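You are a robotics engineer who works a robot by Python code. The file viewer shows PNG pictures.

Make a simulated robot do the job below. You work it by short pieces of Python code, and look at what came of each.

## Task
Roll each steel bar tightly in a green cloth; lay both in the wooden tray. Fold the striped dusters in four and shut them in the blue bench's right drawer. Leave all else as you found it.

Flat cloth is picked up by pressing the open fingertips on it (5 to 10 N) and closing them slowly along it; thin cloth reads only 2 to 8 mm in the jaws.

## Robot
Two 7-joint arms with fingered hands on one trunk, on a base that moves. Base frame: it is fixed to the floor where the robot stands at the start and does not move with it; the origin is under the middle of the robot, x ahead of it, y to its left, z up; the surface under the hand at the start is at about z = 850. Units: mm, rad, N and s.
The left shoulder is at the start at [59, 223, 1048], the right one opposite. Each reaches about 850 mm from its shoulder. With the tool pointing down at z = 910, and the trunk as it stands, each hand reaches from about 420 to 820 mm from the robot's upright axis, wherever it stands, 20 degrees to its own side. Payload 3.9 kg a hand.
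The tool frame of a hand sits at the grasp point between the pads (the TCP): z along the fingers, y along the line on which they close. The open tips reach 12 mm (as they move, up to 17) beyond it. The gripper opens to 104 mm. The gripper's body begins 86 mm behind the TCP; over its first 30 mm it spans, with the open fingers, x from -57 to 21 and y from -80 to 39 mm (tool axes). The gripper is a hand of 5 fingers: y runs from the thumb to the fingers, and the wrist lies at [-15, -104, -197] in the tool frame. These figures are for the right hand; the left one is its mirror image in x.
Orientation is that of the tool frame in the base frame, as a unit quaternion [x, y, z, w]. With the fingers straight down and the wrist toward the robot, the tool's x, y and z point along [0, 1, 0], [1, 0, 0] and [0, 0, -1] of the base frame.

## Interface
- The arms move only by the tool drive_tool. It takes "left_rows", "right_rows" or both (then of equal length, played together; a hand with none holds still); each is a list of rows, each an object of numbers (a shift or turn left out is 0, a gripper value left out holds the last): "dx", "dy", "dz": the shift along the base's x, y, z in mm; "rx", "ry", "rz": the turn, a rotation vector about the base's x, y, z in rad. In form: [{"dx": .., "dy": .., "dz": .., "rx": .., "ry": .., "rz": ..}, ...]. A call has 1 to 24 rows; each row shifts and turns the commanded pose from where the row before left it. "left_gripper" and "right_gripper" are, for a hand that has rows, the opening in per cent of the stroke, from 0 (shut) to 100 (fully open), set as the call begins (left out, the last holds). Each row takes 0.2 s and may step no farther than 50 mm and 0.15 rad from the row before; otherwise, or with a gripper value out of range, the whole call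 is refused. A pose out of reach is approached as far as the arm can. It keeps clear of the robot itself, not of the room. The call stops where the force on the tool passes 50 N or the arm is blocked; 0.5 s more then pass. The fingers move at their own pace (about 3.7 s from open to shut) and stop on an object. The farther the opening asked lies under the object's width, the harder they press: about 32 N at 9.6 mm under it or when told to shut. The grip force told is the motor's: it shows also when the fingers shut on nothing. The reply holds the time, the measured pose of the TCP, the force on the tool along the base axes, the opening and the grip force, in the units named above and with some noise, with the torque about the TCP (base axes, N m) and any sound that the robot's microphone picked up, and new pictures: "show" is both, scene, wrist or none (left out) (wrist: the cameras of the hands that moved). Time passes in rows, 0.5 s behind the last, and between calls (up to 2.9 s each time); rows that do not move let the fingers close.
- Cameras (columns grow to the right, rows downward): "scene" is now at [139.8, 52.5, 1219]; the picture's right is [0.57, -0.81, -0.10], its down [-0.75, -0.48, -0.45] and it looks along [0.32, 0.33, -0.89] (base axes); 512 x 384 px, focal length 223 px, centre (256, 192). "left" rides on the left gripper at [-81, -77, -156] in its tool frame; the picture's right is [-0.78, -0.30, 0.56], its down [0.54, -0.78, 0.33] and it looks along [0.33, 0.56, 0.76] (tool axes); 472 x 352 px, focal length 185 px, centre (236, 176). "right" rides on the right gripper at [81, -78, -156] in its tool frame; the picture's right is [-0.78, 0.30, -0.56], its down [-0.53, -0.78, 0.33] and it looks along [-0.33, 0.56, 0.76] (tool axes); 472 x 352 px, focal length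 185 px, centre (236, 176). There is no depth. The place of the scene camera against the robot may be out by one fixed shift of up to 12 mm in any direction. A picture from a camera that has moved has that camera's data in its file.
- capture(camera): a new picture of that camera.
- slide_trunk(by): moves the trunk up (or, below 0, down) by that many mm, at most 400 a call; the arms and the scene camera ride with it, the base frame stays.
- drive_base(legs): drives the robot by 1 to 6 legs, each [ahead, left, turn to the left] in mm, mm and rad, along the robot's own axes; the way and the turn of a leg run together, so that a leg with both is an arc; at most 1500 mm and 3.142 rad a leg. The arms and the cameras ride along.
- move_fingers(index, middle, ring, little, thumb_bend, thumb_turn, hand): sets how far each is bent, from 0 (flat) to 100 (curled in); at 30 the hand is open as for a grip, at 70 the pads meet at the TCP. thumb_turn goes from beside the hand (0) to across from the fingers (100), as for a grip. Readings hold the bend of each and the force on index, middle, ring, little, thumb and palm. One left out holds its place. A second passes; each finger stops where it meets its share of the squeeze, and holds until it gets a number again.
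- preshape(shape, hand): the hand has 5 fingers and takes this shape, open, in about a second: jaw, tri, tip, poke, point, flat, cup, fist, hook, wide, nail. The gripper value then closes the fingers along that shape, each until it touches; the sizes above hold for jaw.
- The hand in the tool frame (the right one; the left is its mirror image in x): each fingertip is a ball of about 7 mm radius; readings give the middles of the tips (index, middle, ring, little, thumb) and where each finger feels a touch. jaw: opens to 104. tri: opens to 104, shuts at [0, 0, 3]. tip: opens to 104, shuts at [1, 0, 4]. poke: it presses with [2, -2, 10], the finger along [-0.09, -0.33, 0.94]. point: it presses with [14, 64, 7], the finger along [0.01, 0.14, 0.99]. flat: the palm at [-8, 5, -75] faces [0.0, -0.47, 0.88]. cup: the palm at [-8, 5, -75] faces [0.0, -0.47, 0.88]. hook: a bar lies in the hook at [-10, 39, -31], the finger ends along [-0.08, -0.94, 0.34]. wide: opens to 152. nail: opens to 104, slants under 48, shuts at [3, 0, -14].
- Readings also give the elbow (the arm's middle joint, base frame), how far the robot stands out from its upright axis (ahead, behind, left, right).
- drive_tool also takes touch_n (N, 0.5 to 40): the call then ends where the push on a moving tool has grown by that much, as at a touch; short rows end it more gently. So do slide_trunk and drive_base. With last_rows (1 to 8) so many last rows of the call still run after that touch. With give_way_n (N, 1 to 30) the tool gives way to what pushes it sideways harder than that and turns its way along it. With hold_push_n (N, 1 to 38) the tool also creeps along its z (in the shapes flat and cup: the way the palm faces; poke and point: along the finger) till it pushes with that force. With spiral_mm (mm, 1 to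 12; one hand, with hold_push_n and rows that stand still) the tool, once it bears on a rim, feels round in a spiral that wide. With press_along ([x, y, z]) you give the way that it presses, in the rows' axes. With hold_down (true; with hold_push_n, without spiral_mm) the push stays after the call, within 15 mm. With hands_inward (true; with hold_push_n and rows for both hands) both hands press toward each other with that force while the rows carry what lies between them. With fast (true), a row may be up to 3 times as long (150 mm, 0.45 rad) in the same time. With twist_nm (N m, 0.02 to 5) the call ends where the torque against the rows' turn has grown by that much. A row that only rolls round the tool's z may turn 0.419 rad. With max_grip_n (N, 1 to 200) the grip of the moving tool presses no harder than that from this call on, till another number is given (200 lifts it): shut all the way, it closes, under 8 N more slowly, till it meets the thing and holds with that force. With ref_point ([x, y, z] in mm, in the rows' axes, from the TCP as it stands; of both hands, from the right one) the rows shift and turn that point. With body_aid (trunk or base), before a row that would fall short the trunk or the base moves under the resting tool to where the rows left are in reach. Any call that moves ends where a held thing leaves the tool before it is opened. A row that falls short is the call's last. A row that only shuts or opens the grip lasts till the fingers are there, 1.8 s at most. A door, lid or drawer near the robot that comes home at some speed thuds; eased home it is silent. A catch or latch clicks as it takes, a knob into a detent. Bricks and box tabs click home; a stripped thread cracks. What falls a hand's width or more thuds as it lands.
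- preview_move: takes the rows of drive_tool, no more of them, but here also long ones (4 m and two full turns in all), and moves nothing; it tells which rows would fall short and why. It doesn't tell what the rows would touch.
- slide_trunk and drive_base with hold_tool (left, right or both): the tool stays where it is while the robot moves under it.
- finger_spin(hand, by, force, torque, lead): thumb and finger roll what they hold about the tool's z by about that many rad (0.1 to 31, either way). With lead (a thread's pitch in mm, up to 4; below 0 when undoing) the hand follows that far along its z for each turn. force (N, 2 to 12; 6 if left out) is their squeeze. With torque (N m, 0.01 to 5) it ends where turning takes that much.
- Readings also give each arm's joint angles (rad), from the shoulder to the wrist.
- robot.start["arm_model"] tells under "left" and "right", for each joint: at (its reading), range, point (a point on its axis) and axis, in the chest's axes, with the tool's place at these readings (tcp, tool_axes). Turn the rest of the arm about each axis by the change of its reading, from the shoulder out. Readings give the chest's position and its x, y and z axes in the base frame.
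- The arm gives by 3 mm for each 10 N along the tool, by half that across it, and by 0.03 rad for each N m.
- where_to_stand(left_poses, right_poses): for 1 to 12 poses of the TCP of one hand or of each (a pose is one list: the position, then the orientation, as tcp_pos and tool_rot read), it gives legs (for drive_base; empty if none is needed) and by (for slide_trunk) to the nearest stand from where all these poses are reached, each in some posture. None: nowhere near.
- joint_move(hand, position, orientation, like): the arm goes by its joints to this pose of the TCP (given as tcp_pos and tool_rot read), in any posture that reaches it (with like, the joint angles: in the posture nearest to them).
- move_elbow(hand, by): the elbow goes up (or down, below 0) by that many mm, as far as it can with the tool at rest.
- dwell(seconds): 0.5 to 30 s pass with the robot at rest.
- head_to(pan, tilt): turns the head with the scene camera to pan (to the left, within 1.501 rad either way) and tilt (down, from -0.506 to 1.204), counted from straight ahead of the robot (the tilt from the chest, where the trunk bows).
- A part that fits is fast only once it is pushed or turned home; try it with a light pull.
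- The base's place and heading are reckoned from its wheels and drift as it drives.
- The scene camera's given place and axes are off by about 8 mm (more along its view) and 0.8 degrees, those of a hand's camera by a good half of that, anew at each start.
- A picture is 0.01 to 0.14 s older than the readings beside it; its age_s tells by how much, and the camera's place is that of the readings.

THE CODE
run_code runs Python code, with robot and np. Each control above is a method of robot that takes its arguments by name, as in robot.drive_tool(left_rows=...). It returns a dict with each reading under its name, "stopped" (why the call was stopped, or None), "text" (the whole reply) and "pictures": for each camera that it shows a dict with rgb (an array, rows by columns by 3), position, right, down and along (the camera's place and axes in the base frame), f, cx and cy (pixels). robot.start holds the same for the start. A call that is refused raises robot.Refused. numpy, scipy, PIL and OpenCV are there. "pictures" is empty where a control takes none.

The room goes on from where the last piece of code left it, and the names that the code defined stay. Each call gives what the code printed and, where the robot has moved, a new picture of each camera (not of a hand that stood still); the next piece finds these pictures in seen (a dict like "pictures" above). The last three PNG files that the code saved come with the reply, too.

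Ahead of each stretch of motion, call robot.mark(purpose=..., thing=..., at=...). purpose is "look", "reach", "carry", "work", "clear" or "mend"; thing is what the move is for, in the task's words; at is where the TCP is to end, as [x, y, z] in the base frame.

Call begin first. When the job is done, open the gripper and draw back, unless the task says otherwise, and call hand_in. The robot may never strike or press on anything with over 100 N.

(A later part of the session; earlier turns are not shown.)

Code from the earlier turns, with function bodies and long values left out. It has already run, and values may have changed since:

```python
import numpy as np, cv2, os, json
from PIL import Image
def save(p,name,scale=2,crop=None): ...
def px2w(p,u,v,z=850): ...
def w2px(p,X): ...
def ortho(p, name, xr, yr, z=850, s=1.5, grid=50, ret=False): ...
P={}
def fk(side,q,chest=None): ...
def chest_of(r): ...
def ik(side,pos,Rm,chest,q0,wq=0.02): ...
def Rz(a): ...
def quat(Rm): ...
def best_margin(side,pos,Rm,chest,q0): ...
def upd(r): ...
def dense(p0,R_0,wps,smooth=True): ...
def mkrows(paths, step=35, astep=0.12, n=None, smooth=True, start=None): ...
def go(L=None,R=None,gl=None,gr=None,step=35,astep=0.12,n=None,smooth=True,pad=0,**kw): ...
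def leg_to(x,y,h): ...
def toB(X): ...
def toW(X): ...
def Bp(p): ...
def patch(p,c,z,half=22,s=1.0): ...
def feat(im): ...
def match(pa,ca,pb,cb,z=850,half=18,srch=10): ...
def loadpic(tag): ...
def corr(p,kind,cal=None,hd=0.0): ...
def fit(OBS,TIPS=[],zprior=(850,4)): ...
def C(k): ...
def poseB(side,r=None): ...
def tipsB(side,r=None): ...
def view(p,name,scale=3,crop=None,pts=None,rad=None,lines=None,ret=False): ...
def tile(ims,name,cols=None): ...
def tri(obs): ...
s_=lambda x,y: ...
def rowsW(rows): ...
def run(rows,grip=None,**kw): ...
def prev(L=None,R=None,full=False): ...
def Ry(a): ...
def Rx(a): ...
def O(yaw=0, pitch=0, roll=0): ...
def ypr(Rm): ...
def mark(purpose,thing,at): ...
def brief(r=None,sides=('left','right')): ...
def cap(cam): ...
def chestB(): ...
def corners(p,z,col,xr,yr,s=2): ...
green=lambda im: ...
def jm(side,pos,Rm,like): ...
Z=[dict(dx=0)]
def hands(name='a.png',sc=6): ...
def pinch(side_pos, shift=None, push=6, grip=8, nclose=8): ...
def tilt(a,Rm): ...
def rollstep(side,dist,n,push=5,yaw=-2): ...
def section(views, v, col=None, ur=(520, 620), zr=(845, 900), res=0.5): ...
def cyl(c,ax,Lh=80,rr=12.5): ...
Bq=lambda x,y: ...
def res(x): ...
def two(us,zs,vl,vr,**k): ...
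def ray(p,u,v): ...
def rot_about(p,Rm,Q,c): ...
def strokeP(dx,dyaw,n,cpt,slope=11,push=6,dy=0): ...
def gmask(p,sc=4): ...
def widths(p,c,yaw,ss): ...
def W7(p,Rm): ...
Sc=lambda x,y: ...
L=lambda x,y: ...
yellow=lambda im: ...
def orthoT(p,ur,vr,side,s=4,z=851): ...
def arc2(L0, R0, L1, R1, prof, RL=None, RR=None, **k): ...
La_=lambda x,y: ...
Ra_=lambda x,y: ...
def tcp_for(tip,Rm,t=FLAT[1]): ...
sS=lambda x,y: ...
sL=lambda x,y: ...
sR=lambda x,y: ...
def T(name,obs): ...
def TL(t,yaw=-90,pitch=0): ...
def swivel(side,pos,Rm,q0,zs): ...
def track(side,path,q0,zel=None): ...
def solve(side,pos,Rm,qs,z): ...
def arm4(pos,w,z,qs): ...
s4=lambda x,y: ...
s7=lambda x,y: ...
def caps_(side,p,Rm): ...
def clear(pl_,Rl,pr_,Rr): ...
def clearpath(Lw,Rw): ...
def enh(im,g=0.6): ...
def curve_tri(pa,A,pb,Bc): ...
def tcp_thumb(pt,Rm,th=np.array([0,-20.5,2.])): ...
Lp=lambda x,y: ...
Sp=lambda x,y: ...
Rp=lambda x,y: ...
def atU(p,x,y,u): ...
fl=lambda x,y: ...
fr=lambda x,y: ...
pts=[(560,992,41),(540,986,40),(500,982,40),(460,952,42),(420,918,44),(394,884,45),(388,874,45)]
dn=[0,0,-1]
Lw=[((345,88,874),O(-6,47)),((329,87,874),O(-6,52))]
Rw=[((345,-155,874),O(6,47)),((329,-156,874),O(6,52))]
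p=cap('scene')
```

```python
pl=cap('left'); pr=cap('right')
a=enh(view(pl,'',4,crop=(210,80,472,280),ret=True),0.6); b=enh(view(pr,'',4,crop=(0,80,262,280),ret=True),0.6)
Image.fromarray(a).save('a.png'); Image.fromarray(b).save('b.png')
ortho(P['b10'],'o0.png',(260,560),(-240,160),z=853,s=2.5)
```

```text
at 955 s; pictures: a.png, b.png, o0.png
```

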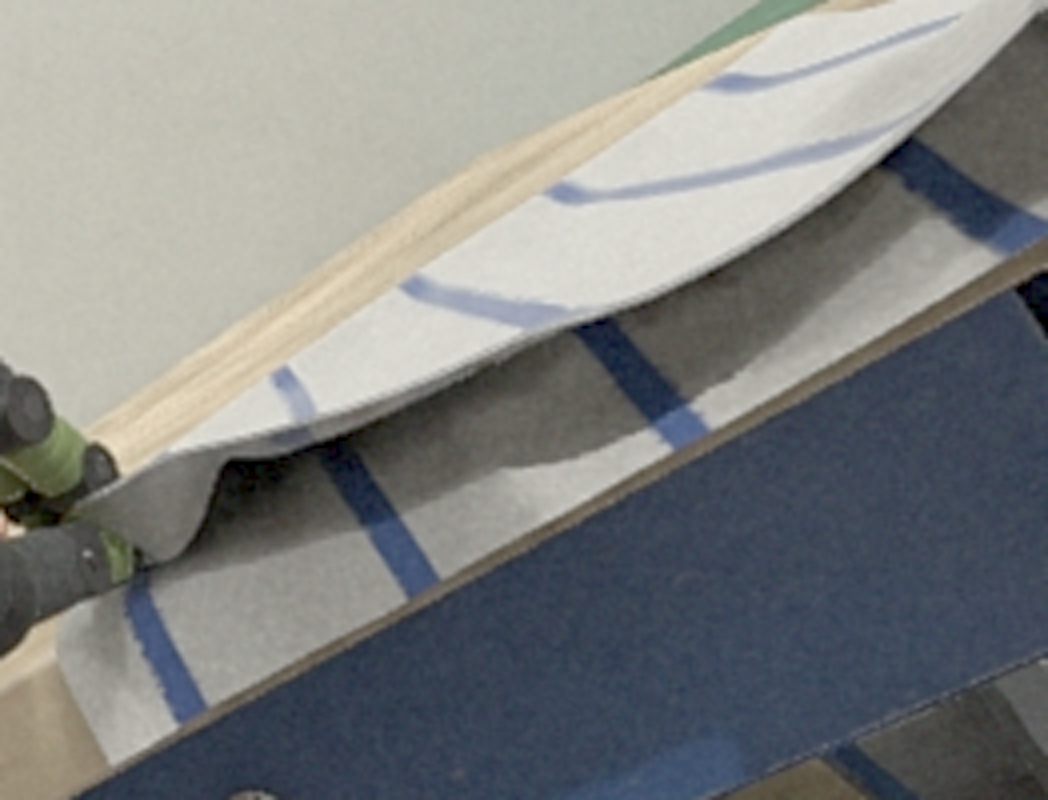

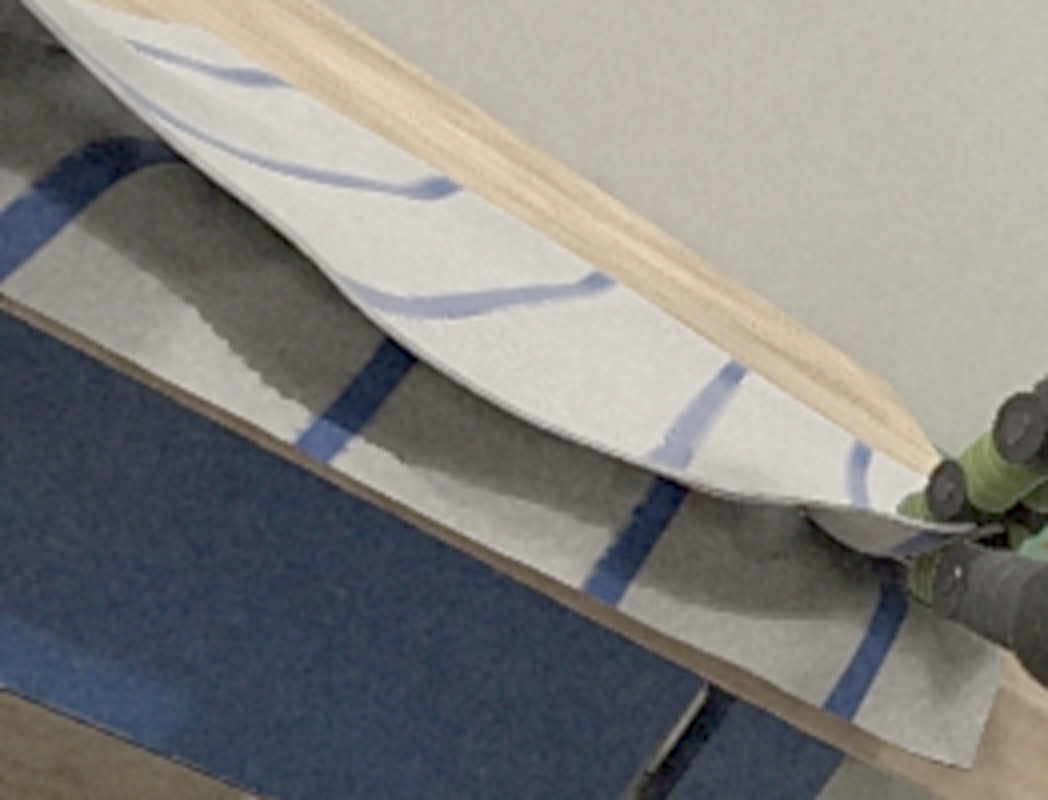

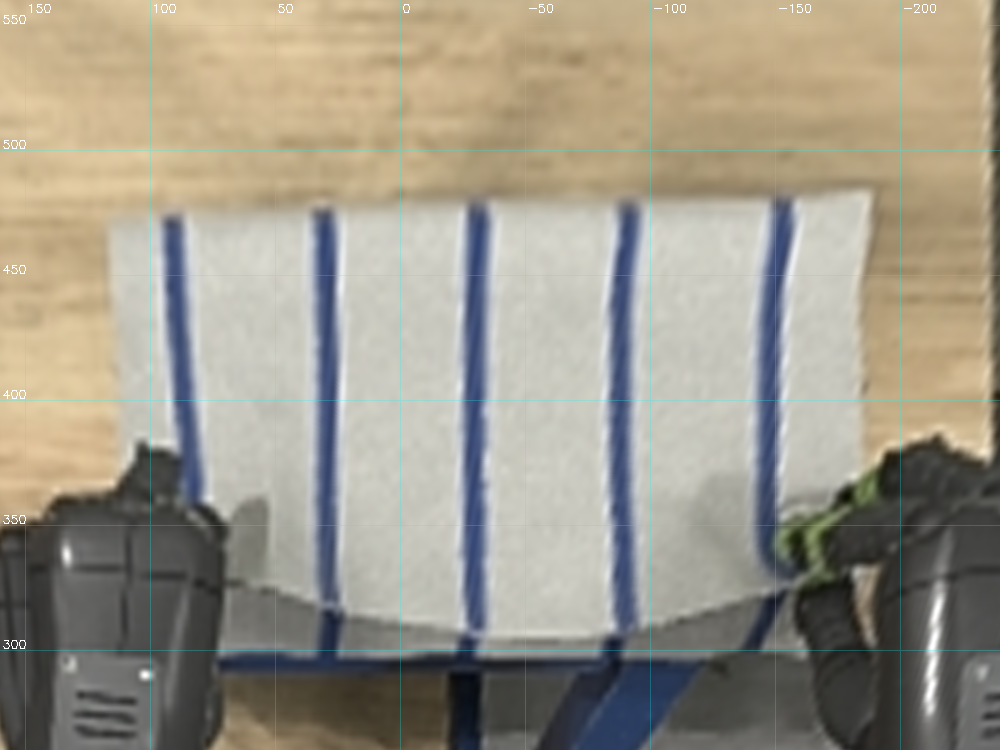

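```python
Lw=[((322,87,877),O(-6,54)),((288,87,872),O(-10,55)),((272,30,850),O(-14,55)),((275,-24,835),O(-15,55)),((325,-24,835),O(-15,55)),((315,-24,1010),O(-15,55))]
Rw=[((322,-156,877),O(6,54)),((292,-165,872),O(6,50)),((310,-190,930),O(20,35)),((430,-120,950),O(55,10)),((462,-32,866),O(75,0)),((462,-32,1020),O(75,0))]
prev(L=Lw,R=Rw); clearpath(Lw,Rw)
```

```text
PREV: right hand would fall short: row 3 (row 3: joint 4 at its end (1 is at the shoulder); short by 54.0 mm and 0.297 rad; another posture of the arm reaches the last pose; with body_aid the robot looks for a place from which the rows are in reach)
clear [(np.float64(73.9), 0, 0), (np.float64(73.9), 0, 0), (np.float64(96.6), 0, 0), (np.float64(156.9), 4, 5), (np.float64(99.9), 4, 0), (np.float64(88.3), 4, 0)]
at 955 s; pictures: scene
```

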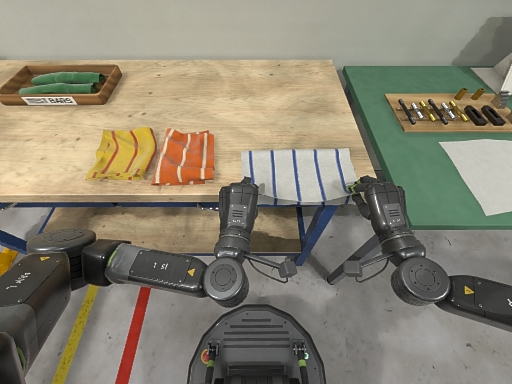

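```python
mark('clear','blue-striped duster',(275,87,877))
go(L=[((325,87,877),O(-6,53))],R=[((325,-156,877),O(6,53))],gl=20,gr=20,n=4)
upd(robot.drive_base(legs=[[-52,0,0]]))
brief()
p=cap('scene'); P['b11']=p; ortho(p,'o0.png',(260,560),(-240,160),z=853,s=2.5)
```

```text
t 957.8 stopped: None
  left [272.3  86.8 877. ] [-6.5 52.9  0.2] F [ 0.6  0.9 -0.5] gap 22.1 grip 0.0 ff [0.1, 0.1, 0.0, 0.1, 0.1, 0.0] elb [103. 426. 901.] m 0.28 j4
  right [ 272.3 -155.3  876.8] [ 6.2 53.2 -0.1] F [ 0.2  0.1 -0.4] gap 22.4 grip 0.0 ff [0.0, 0.0, 0.0, 0.1, 0.0, 0.0] elb [ -67. -454. 1002.] m 0.10 j4
at 958 s; pictures: scene, right, left, o0.png
```

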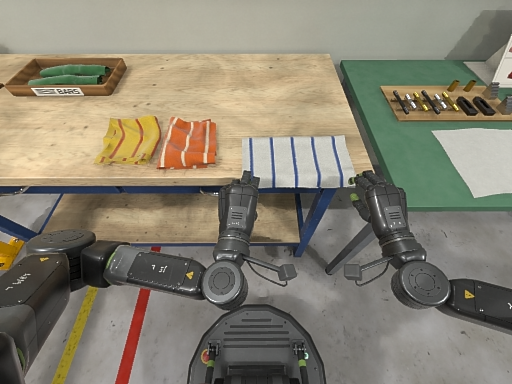

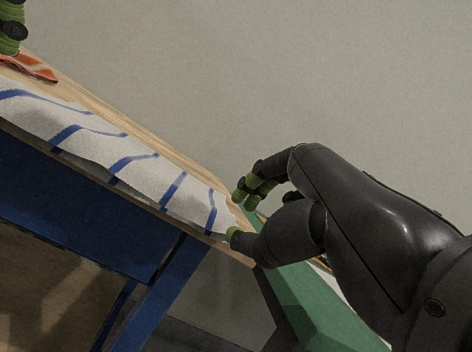

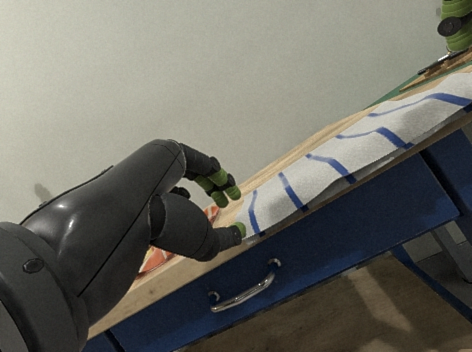

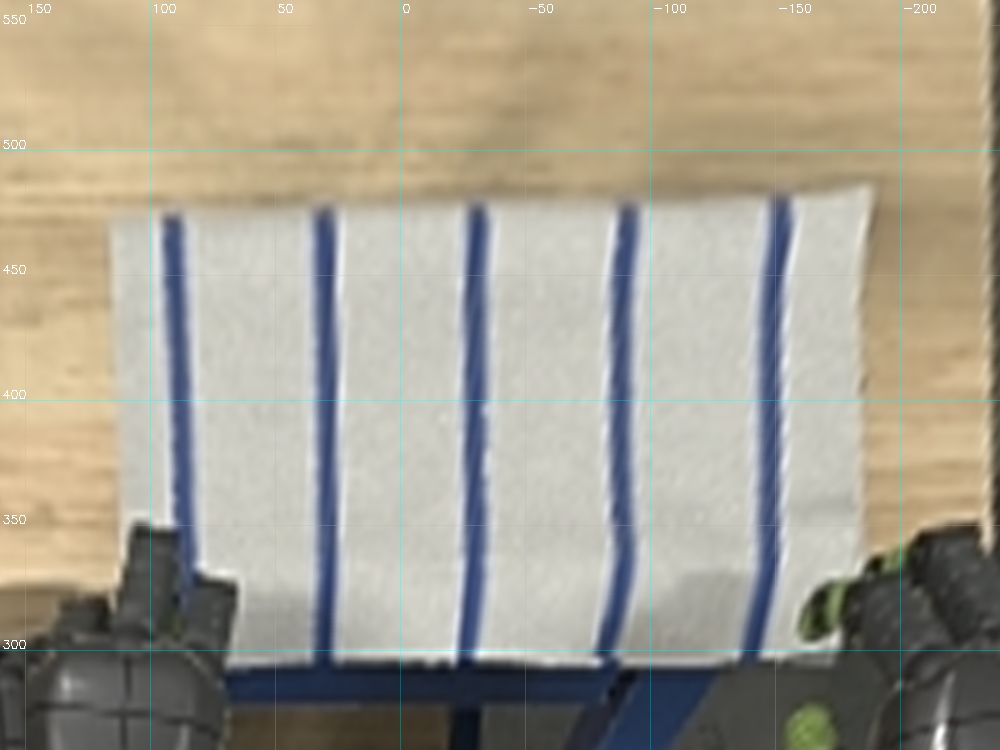

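```python
pl=cap('left'); pr=cap('right'); P['b11l']=pl; P['b11r']=pr
a=enh(view(pl,'',5,crop=(230,90,440,260),ret=True),0.6); b=enh(view(pr,'',5,crop=(30,90,240,260),ret=True),0.6)
Image.fromarray(a).save('a.png'); Image.fromarray(b).save('b.png')
view(P['b11'],'s0.png',7,crop=(230,120,370,200))
```

```text
at 958 s; pictures: a.png, b.png, s0.png
```

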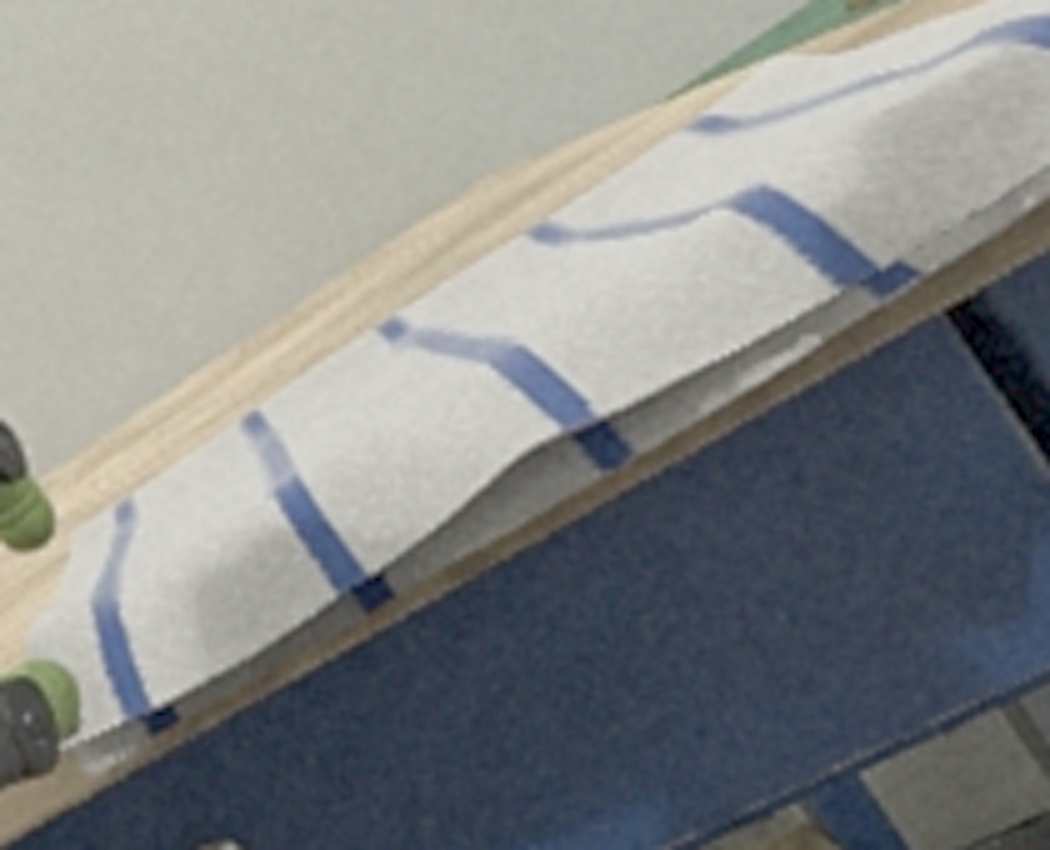

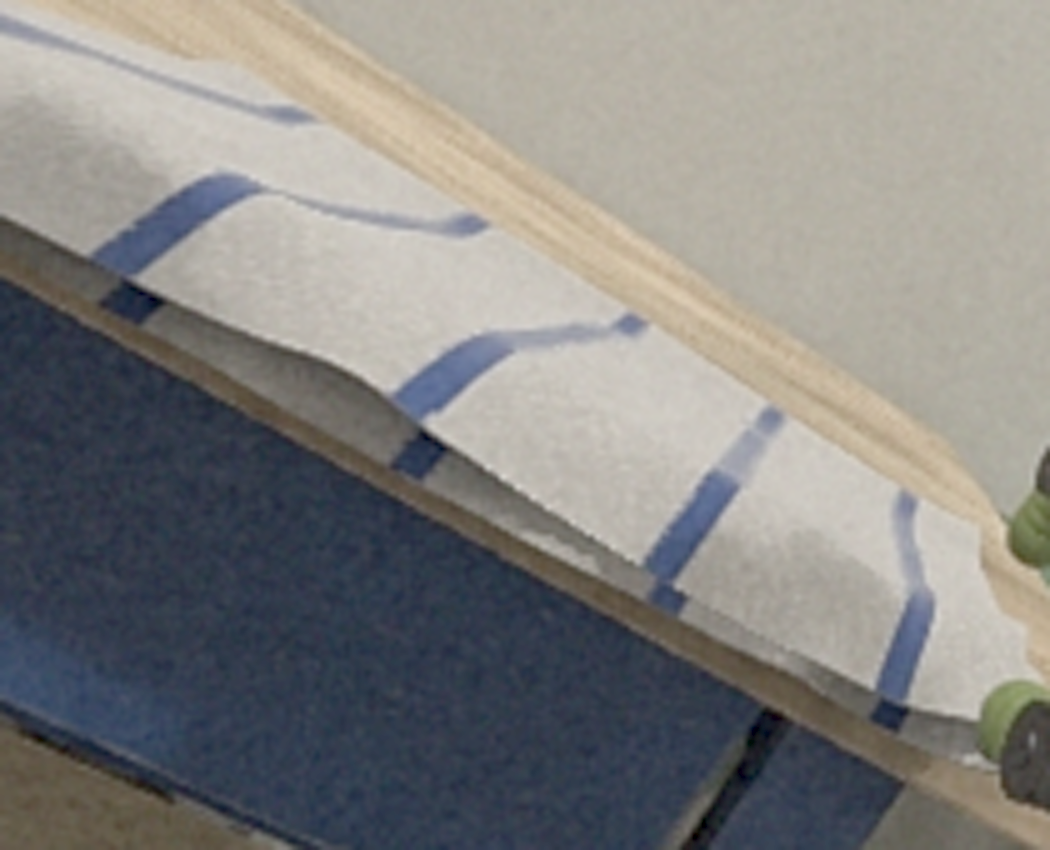

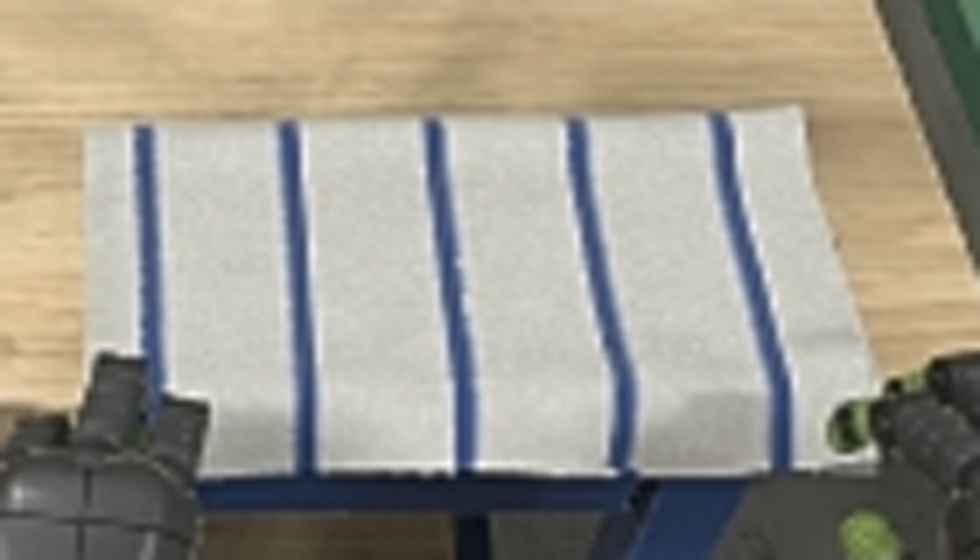

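```python
fl=lambda x,y:(230+x/5,90+y/5); fr=lambda x,y:(30+x/5,90+y/5); ps=P['b11']; fs=lambda x,y:(230+x/7,120+y/7)
T('low3',[(pl,fl(618,463)),(pr,fr(407,473))])
T('up3',[(pl,fl(584,426)),(pr,fr(407,408))])
T('bend3',[(pl,fl(510,355)),(pr,fr(492,343))])
T('fold3',[(pl,fl(390,323)),(pr,fr(637,318))])
T('fold3s',[(pl,fl(390,323)),(pr,fr(637,318)),(ps,fs(432,120))])
print(px2w(ps,*fs(432,120),860))
print(px2w(ps,*fs(87,128),858),px2w(ps,*fs(803,105),858))
Lw=[((272,40,860),O(-10,55)),((275,-10,835),O(-14,55)),((280,-24,830),O(-15,55)),((300,-24,828),O(-15,55)),((324,-24,830),O(-15,55)),((315,-24,1010),O(-15,55))]
Rw=[((290,-160,910),O(10,45)),((350,-150,935),O(30,25)),((420,-90,925),O(55,8)),((455,-40,890),O(72,0)),((460,-32,866),O(75,0)),((460,-32,1020),O(75,0))]
prev(L=Lw,R=Rw); clearpath(Lw,Rw)
```

```text
low3 [312.8 -32.  824.6] [[0.2, 0.2], [0.2, -0.2]]
up3 [302.  -28.  839.6] [[-0.2, -0.3], [-0.2, 0.3]]
bend3 [323.1 -28.5 855.2] [[-0.0, -0.0], [-0.0, 0.0]]
fold3 [451.5 -28.8 859.8] [[-0.1, -0.2], [-0.1, 0.2]]
fold3s [469.2 -28.8 858.1] [[-1.4, 0.3], [1.5, 0.8], [-0.2, 0.5]]
[469.39161116 -29.23777035 860.        ]
[466.98514734 114.45258037 858.        ] [ 480.47000475 -186.93650025  858.        ]
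PREV: every row is in reach
clear [(np.float64(71.2), 0, 0), (np.float64(85.6), 0, 0), (np.float64(125.4), 4, 6), (np.float64(126.4), 5, 6), (np.float64(100.3), 5, 6), (np.float64(87.3), 4, 0)]
at 958 s; pictures: scene
```

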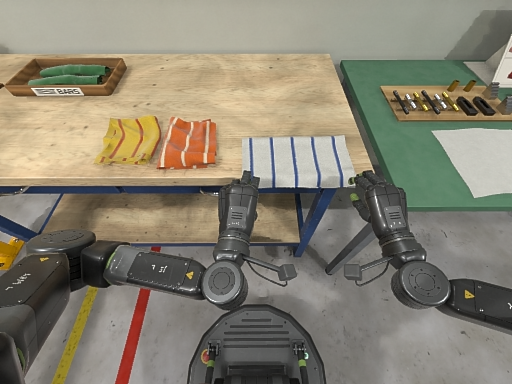

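```python
Lw=[((272,40,860),O(-10,55)),((275,-10,835),O(-14,55)),((280,-27,830),O(-15,55)),((300,-27,828),O(-15,55)),((324,-27,830),O(-15,55)),((320,60,1020),O(-10,55)),((340,-110,868),O(-20,55))]
Rw=[((290,-160,910),O(10,45)),((350,-150,935),O(30,25)),((420,-90,925),O(60,8)),((450,-40,890),O(82,0)),((452,-36,866),O(85,0)),((460,51,1020),O(85,0)),((480,-119,868),O(85,0))]
prev(L=Lw,R=Rw); clearpath(Lw,Rw)
```

```text
PREV: every row is in reach
clear [(np.float64(71.2), 0, 0), (np.float64(85.6), 0, 0), (np.float64(124.8), 4, 6), (np.float64(122.9), 5, 5), (np.float64(93.7), 5, 5), (np.float64(92.2), 4, 0), (np.float64(92.2), 4, 0)]
at 958 s; pictures: scene
```

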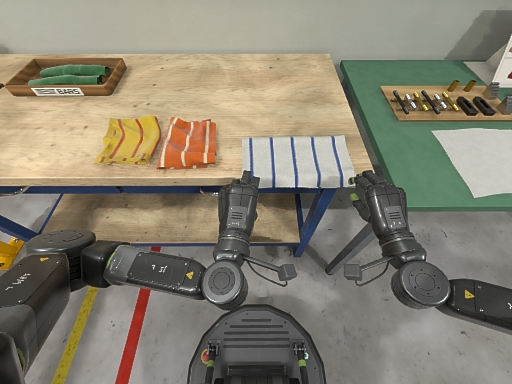

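```python
Lw=[((270,55,868),O(-9,54)),((268,20,855),O(-12,55)),((268,-10,842),O(-14,55)),((268,-25,838),O(-15,55)),((268,-27,837),O(-15,55))]
Rw=[((290,-160,910),O(10,45)),((350,-150,935),O(30,25)),((420,-90,925),O(60,8)),((450,-42,893),O(82,0)),((452,-36,880),O(85,0))]
mark('reach','blue-striped duster: middle of the fold',(452,-36,880))
go(L=Lw,R=Rw,gl=26,gr=44,step=35,astep=0.13)
brief()
p=cap('scene'); P['b12']=p; view(p,'s0.png',5,crop=(220,80,400,240))
print(tipsB('right').round(0))
```

```text
t 961.4 stopped: None
  left [269.7 -26.5 836.3] [-15.   54.9   0.1] F [ 0.8  0.4 -0.6] gap 26.9 grip 0.1 ff [0.0, 0.0, 0.0, 0.1, 0.0, 0.0] elb [110. 344. 876.] m 0.48 j6
  right [453.9 -35.4 878.9] [85.   0.1  0.1] F [0.  0.  0.3] gap 45.2 grip 0.0 ff [0.1, 0.0, 0.1, 0.0, 0.0, 0.0] elb [ 188. -275. 1055.] m 0.71 j6
[[447.  -5. 875.]
 [465.  -6. 875.]
 [478. -44. 934.]
 [490. -47. 940.]
 [451. -66. 876.]]
at 961 s; pictures: scene, right, left, s0.png
```

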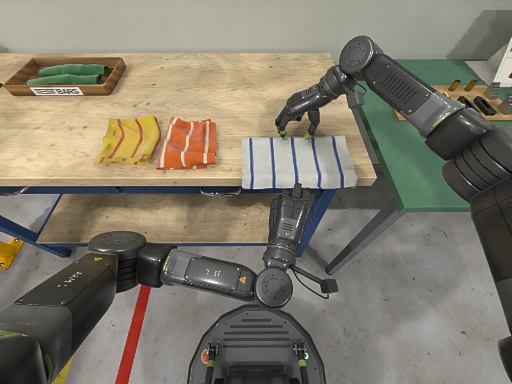

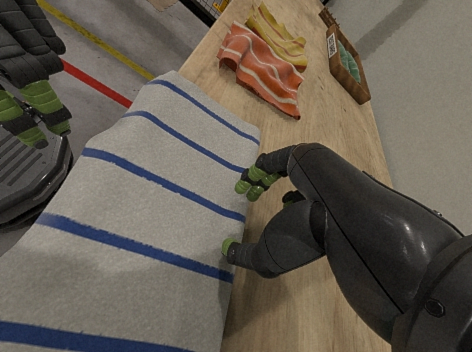

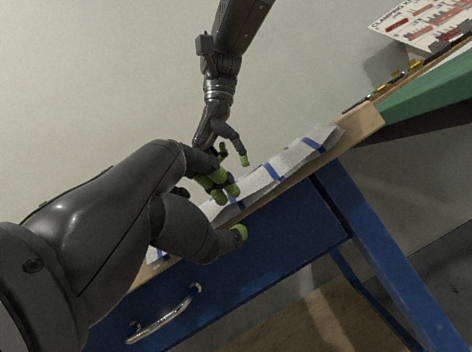

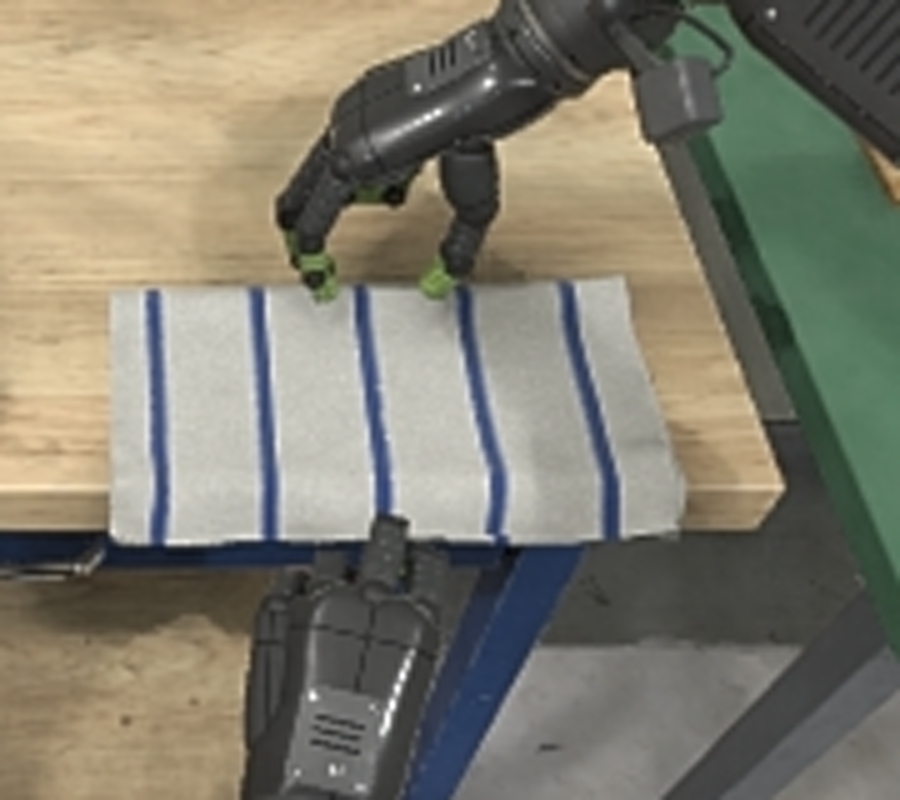

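```python
pr=cap('right'); P['b12r']=pr
ortho(pr,'o0.png',(380,520),(-140,60),z=858,s=5,grid=20)
T('fold3',[(pr,(246,220)),(P['b12'],(220+360/5,80+287/5))])
T('fold4',[(pr,(233,279)),(P['b12'],(220+463/5,80+287/5))])
```

```text
fold3 [473.  -28.9 858.8] [[-1.9, 0.5], [-0.3, -0.7]]
fold4 [474.6 -89.6 856.3] [[-1.6, 0.8], [-0.4, -0.5]]
at 961 s; pictures: o0.png
```

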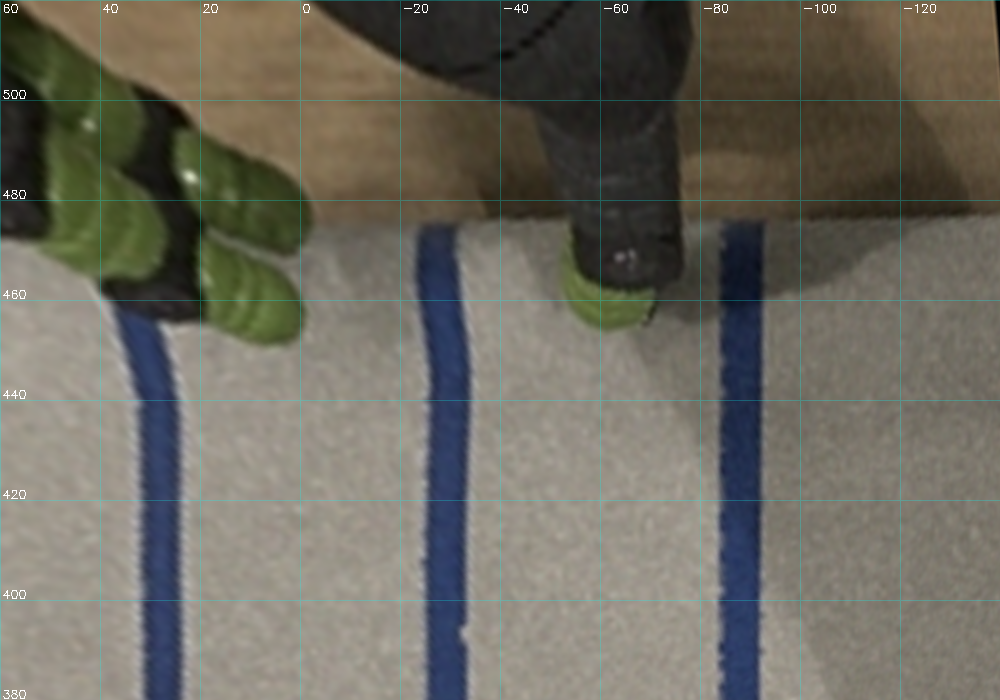

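```python
mark('reach','blue-striped duster: middle of the fold',(459,-36,863))
go(R=[((459,-36,865),O(85,0.3))],step=8)
pinch({'right':(0,0)},push=8.5,grip=11)
p=cap('scene'); P['b13']=p; view(p,'s0.png',5,crop=(220,80,400,240))
```

```text
t 967.4 stopped: None
  right [459.1 -35.2 862.3] [85.   0.2 -0. ] F [-1.  -0.7  8.7] gap 0.0 grip 10.6 ff [0.1, 0.0, 0.0, 0.1, 0.0, 0.0] elb [ 189. -268. 1047.] m 0.72 j6
  tips right [[8.3, 3.1, 4.9], [-8.0, 3.2, 3.8], [-24.3, -3.6, -66.4], [-36.6, -5.1, -70.6], [-1.0, -12.8, 3.1]]
at 967 s; pictures: scene, right, s0.png
```

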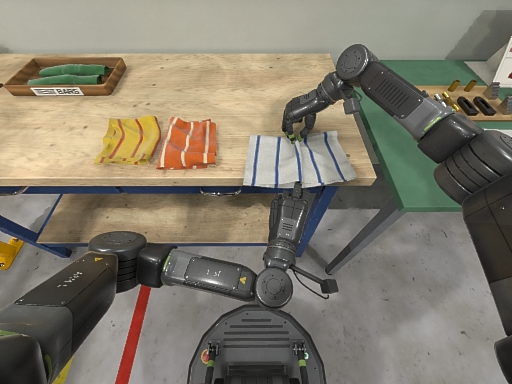

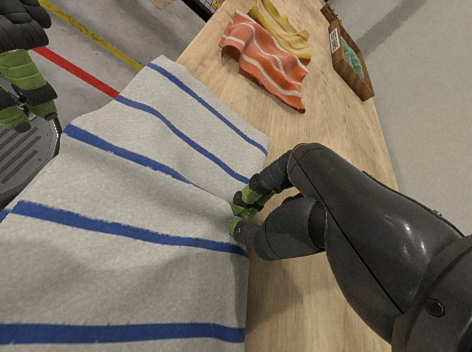

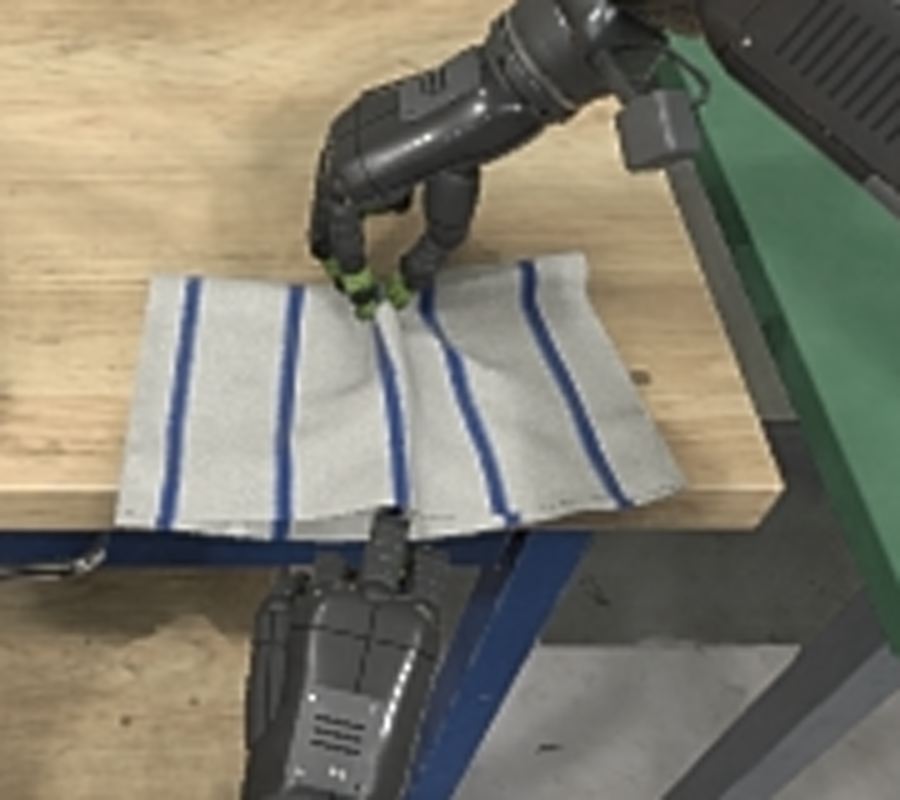

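```python
pl=cap('left'); pr=cap('right'); P['b13l']=pl; P['b13r']=pr
a=enh(view(pl,'',6,crop=(170,120,330,260),ret=True),0.6); b=enh(view(pr,'',5,crop=(0,50,200,240),ret=True),0.7)
Image.fromarray(a).save('a.png'); Image.fromarray(b).save('b.png')
view(P['b13'],'s0.png',10,crop=(255,160,345,205))
print(tipsB('left').round(0))
```

```text
[[280. -39. 850.]
 [286. -22. 851.]
 [228.  10. 863.]
 [225.  23. 865.]
 [258. -24. 817.]]
at 967 s; pictures: a.png, b.png, s0.png
```

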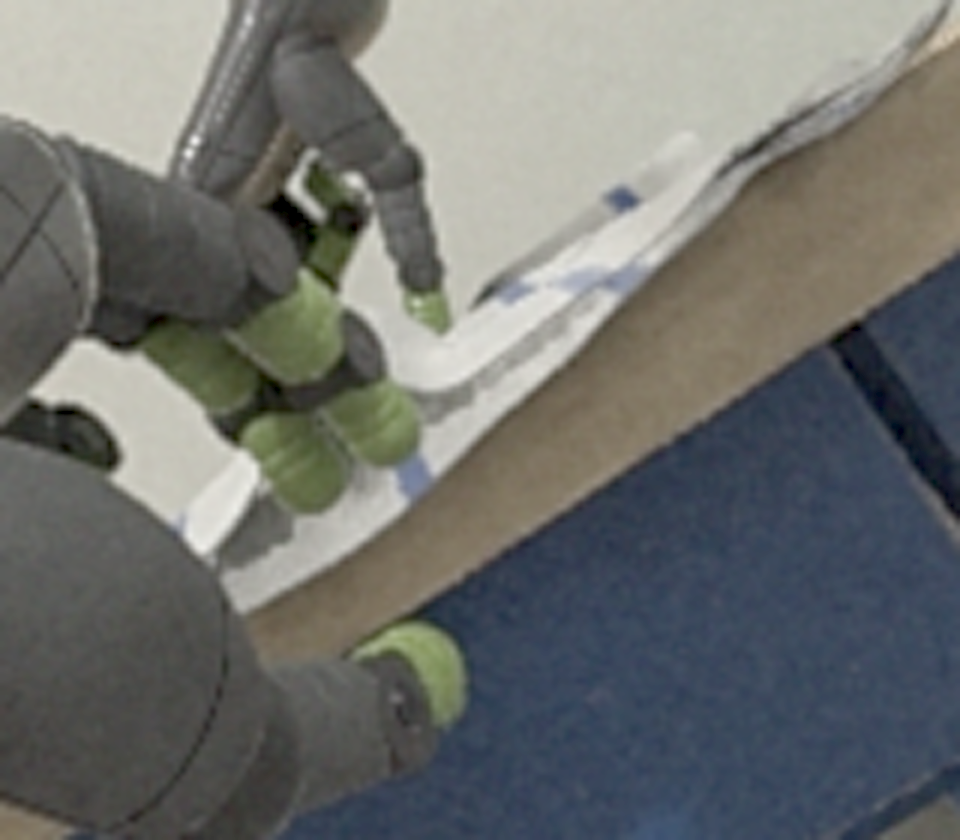

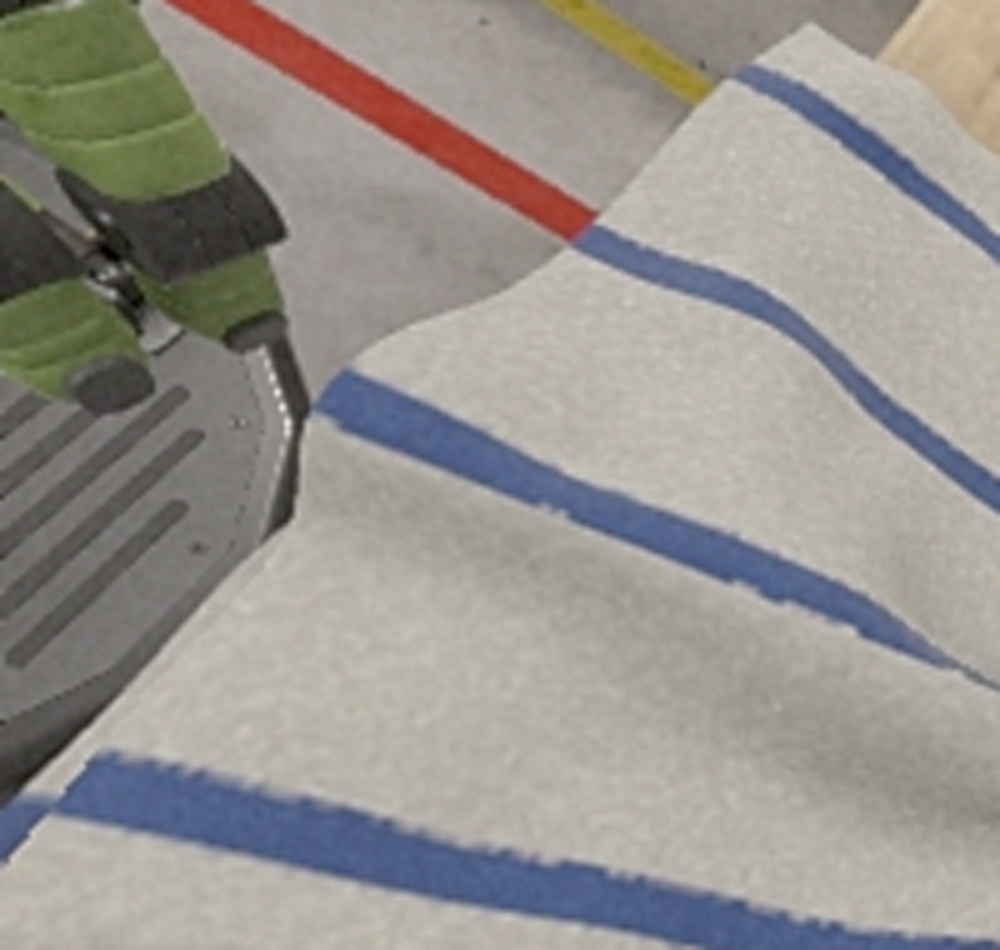

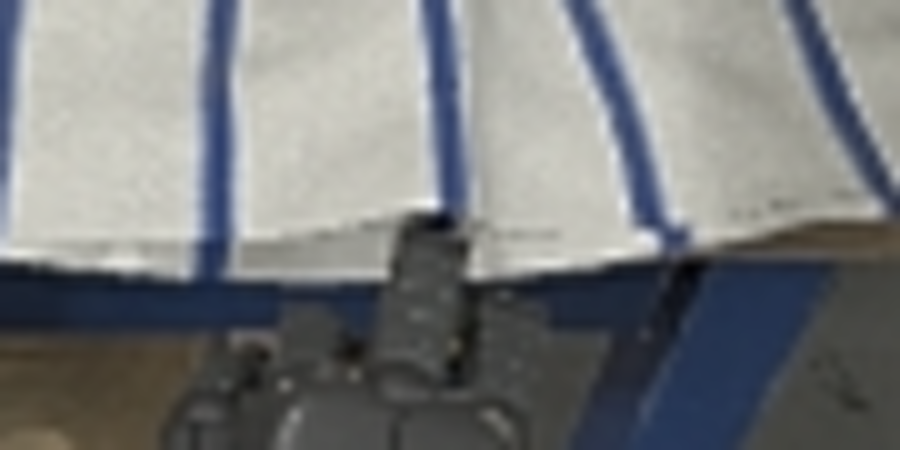

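```python
ps=P['b13']
T('up3',[(pr,(333/5,50+390/5)),(ps,(255+452/10,160+213/10))])
T('up2',[(pr,(585/5,50+235/5)),(ps,(255+218/10,160+243/10))])
T('up4',[(pr,(75/5,50+780/5)),(ps,(255+652/10,160+228/10)),(pl,(170+600/6,120+275/6))])
T('low4',[(ps,(255+680/10,160+250/10)),(pl,(170+622/6,120+293/6))])
for u in (298,303,308,313): print(atU(pl,239.2,202.8,u).round(0), atU(ps,299,188.3,u).round(0))
```

```text
up3 [306.6 -34.1 865.3] [[-0.6, 0.2], [-0.1, -0.1]]
up2 [309.3  23.  849.4] [[-1.0, 0.3], [-0.2, -0.2]]
up4 [311.6 -88.1 851.8] [[-1.0, 0.6], [-0.0, -0.0], [-0.3, 0.2]]
low4 [307.3 -92.5 847.4] [[-1.2, 0.1], [1.6, -1.9]]
[298. -33. 837.] [298. -33. 847.]
[303. -33. 836.] [303. -35. 839.]
[308. -32. 835.] [308. -37. 832.]
[313. -31. 835.] [313. -39. 825.]
at 967 s; pictures: none, as the robot has not moved
```

```python
Rn=O(-15,55)
def tcp_thumbL(pt,g,Rm=Rn): return np.array(pt,float)-Rm@np.array([0,-(g/2+7.5),2.5])
a=tcp_thumbL((262,-27,818),50); b=tcp_thumbL((313,-31,821),50); c=tcp_thumbL((314,-31,850),42); d=tcp_thumbL((321,-31,861),26)
print(a,b,c,d)
prev(L=[(a,Rn),(b,Rn),(c,Rn),(d,Rn)])
mark('reach','blue-striped duster: middle of the near edge',b)
go(L=[(a,Rn)],gl=48,n=4)
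go(L=[(b,Rn)],step=14)
brief(); print(tipsB('left').round(0))
pl=cap('left'); Image.fromarray(enh(view(pl,'',6,crop=(170,120,330,260),ret=True),0.6)).save('a.png')
```

```text
[278.02794924 -31.29467606 846.05638253] [329.02794924 -35.29467606 849.05638253] [327.81182007 -34.70086603 874.77977435] [330.37956172 -33.51324599 879.226558  ]
PREV: every row is in reach
t 969.7 stopped: None
  left [329.6 -35.3 849.2] [-15.1  54.9   0.1] F [ 0.8  0.7 -0.5] gap 49.0 grip 0.0 ff [0.0, 0.0, 0.0, 0.0, 0.0, 0.0] elb [132. 340. 898.] m 0.59 j2
  right [459.2 -35.1 862.3] [85.   0.2 -0. ] F [-1.3 -1.1  8.8] gap 0.0 grip 10.7 ff [0.1, 0.1, 0.0, 0.0, 0.1, 0.0] elb [ 189. -267. 1047.] m 0.72 j6
[[349. -50. 874.]
 [353. -32. 874.]
 [289.   1. 875.]
 [286.  15. 878.]
 [314. -31. 821.]]
at 970 s; pictures: scene, left, a.png
```

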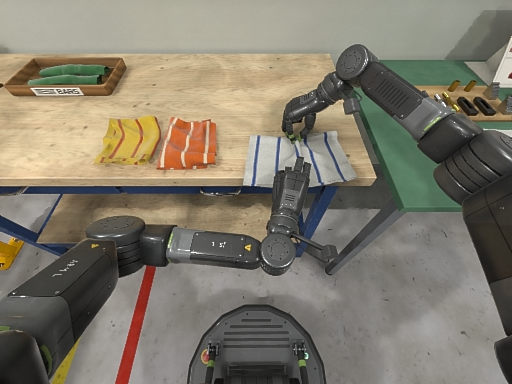

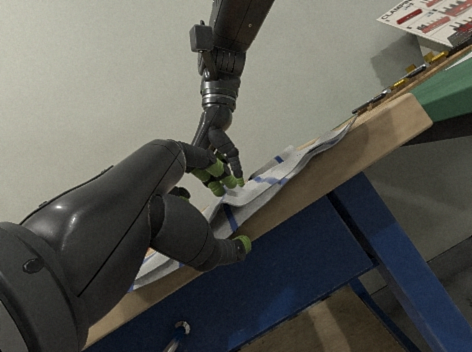

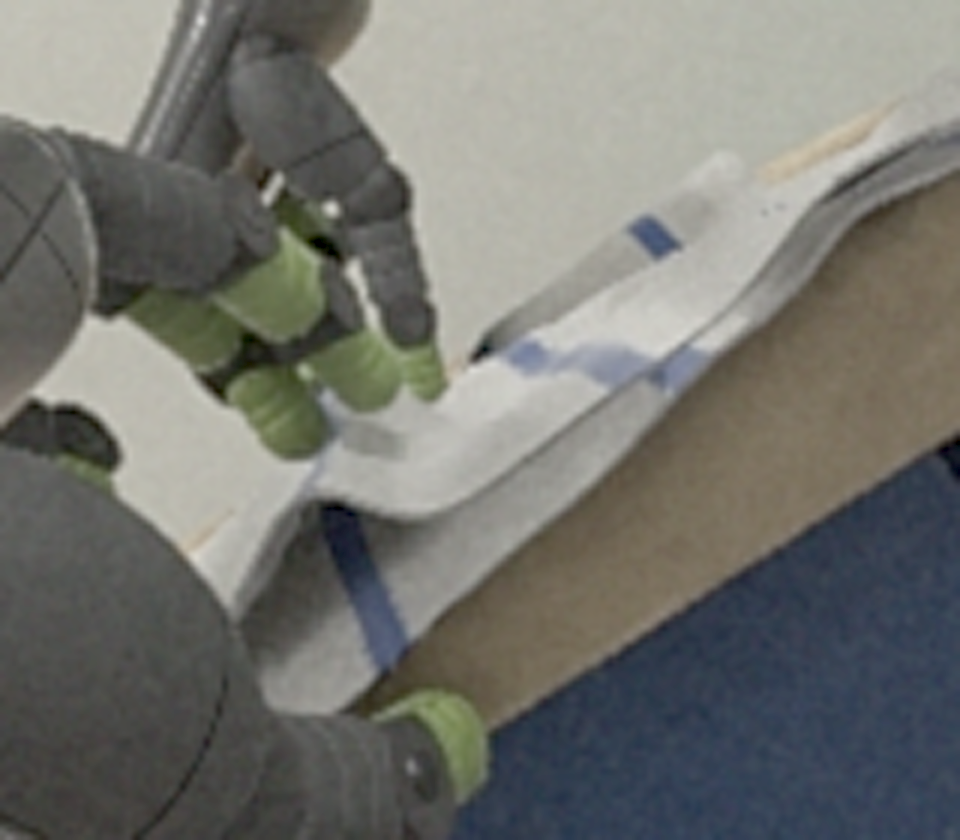

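```python
mark('reach','blue-striped duster: middle of the near edge',d)
c=tcp_thumbL((315,-31,852),38)
go(L=[(c,Rn),(d,Rn)],gl=26,n=6)
brief(); print(tipsB('left').round(0))
pl=cap('left'); Image.fromarray(enh(view(pl,'',6,crop=(170,140,330,280),ret=True),0.6)).save('a.png')
pr=cap('right'); Image.fromarray(enh(view(pr,'',5,crop=(0,20,200,210),ret=True),0.7)).save('b.png')
```

```text
t 971.4 stopped: None
  left [329.9 -33.4 879.7] [-14.5  55.   -0.7] F [ 0.8  0.7 -0.5] gap 25.8 grip 0.1 ff [0.0, 0.0, 0.0, 0.0, 0.1, 0.1] elb [141. 342. 907.] m 0.58 j6
  right [459.1 -35.1 862.3] [85.   0.2 -0. ] F [-0.8 -0.7  8.6] gap 0.0 grip 11.3 ff [0.0, 0.0, 0.0, 0.0, 0.0, 0.0] elb [ 189. -268. 1047.] m 0.72 j6
[[342. -46. 895.]
 [347. -29. 894.]
 [290.   3. 906.]
 [286.  16. 908.]
 [321. -31. 860.]]
at 971 s; pictures: scene, left, a.png, b.png
```

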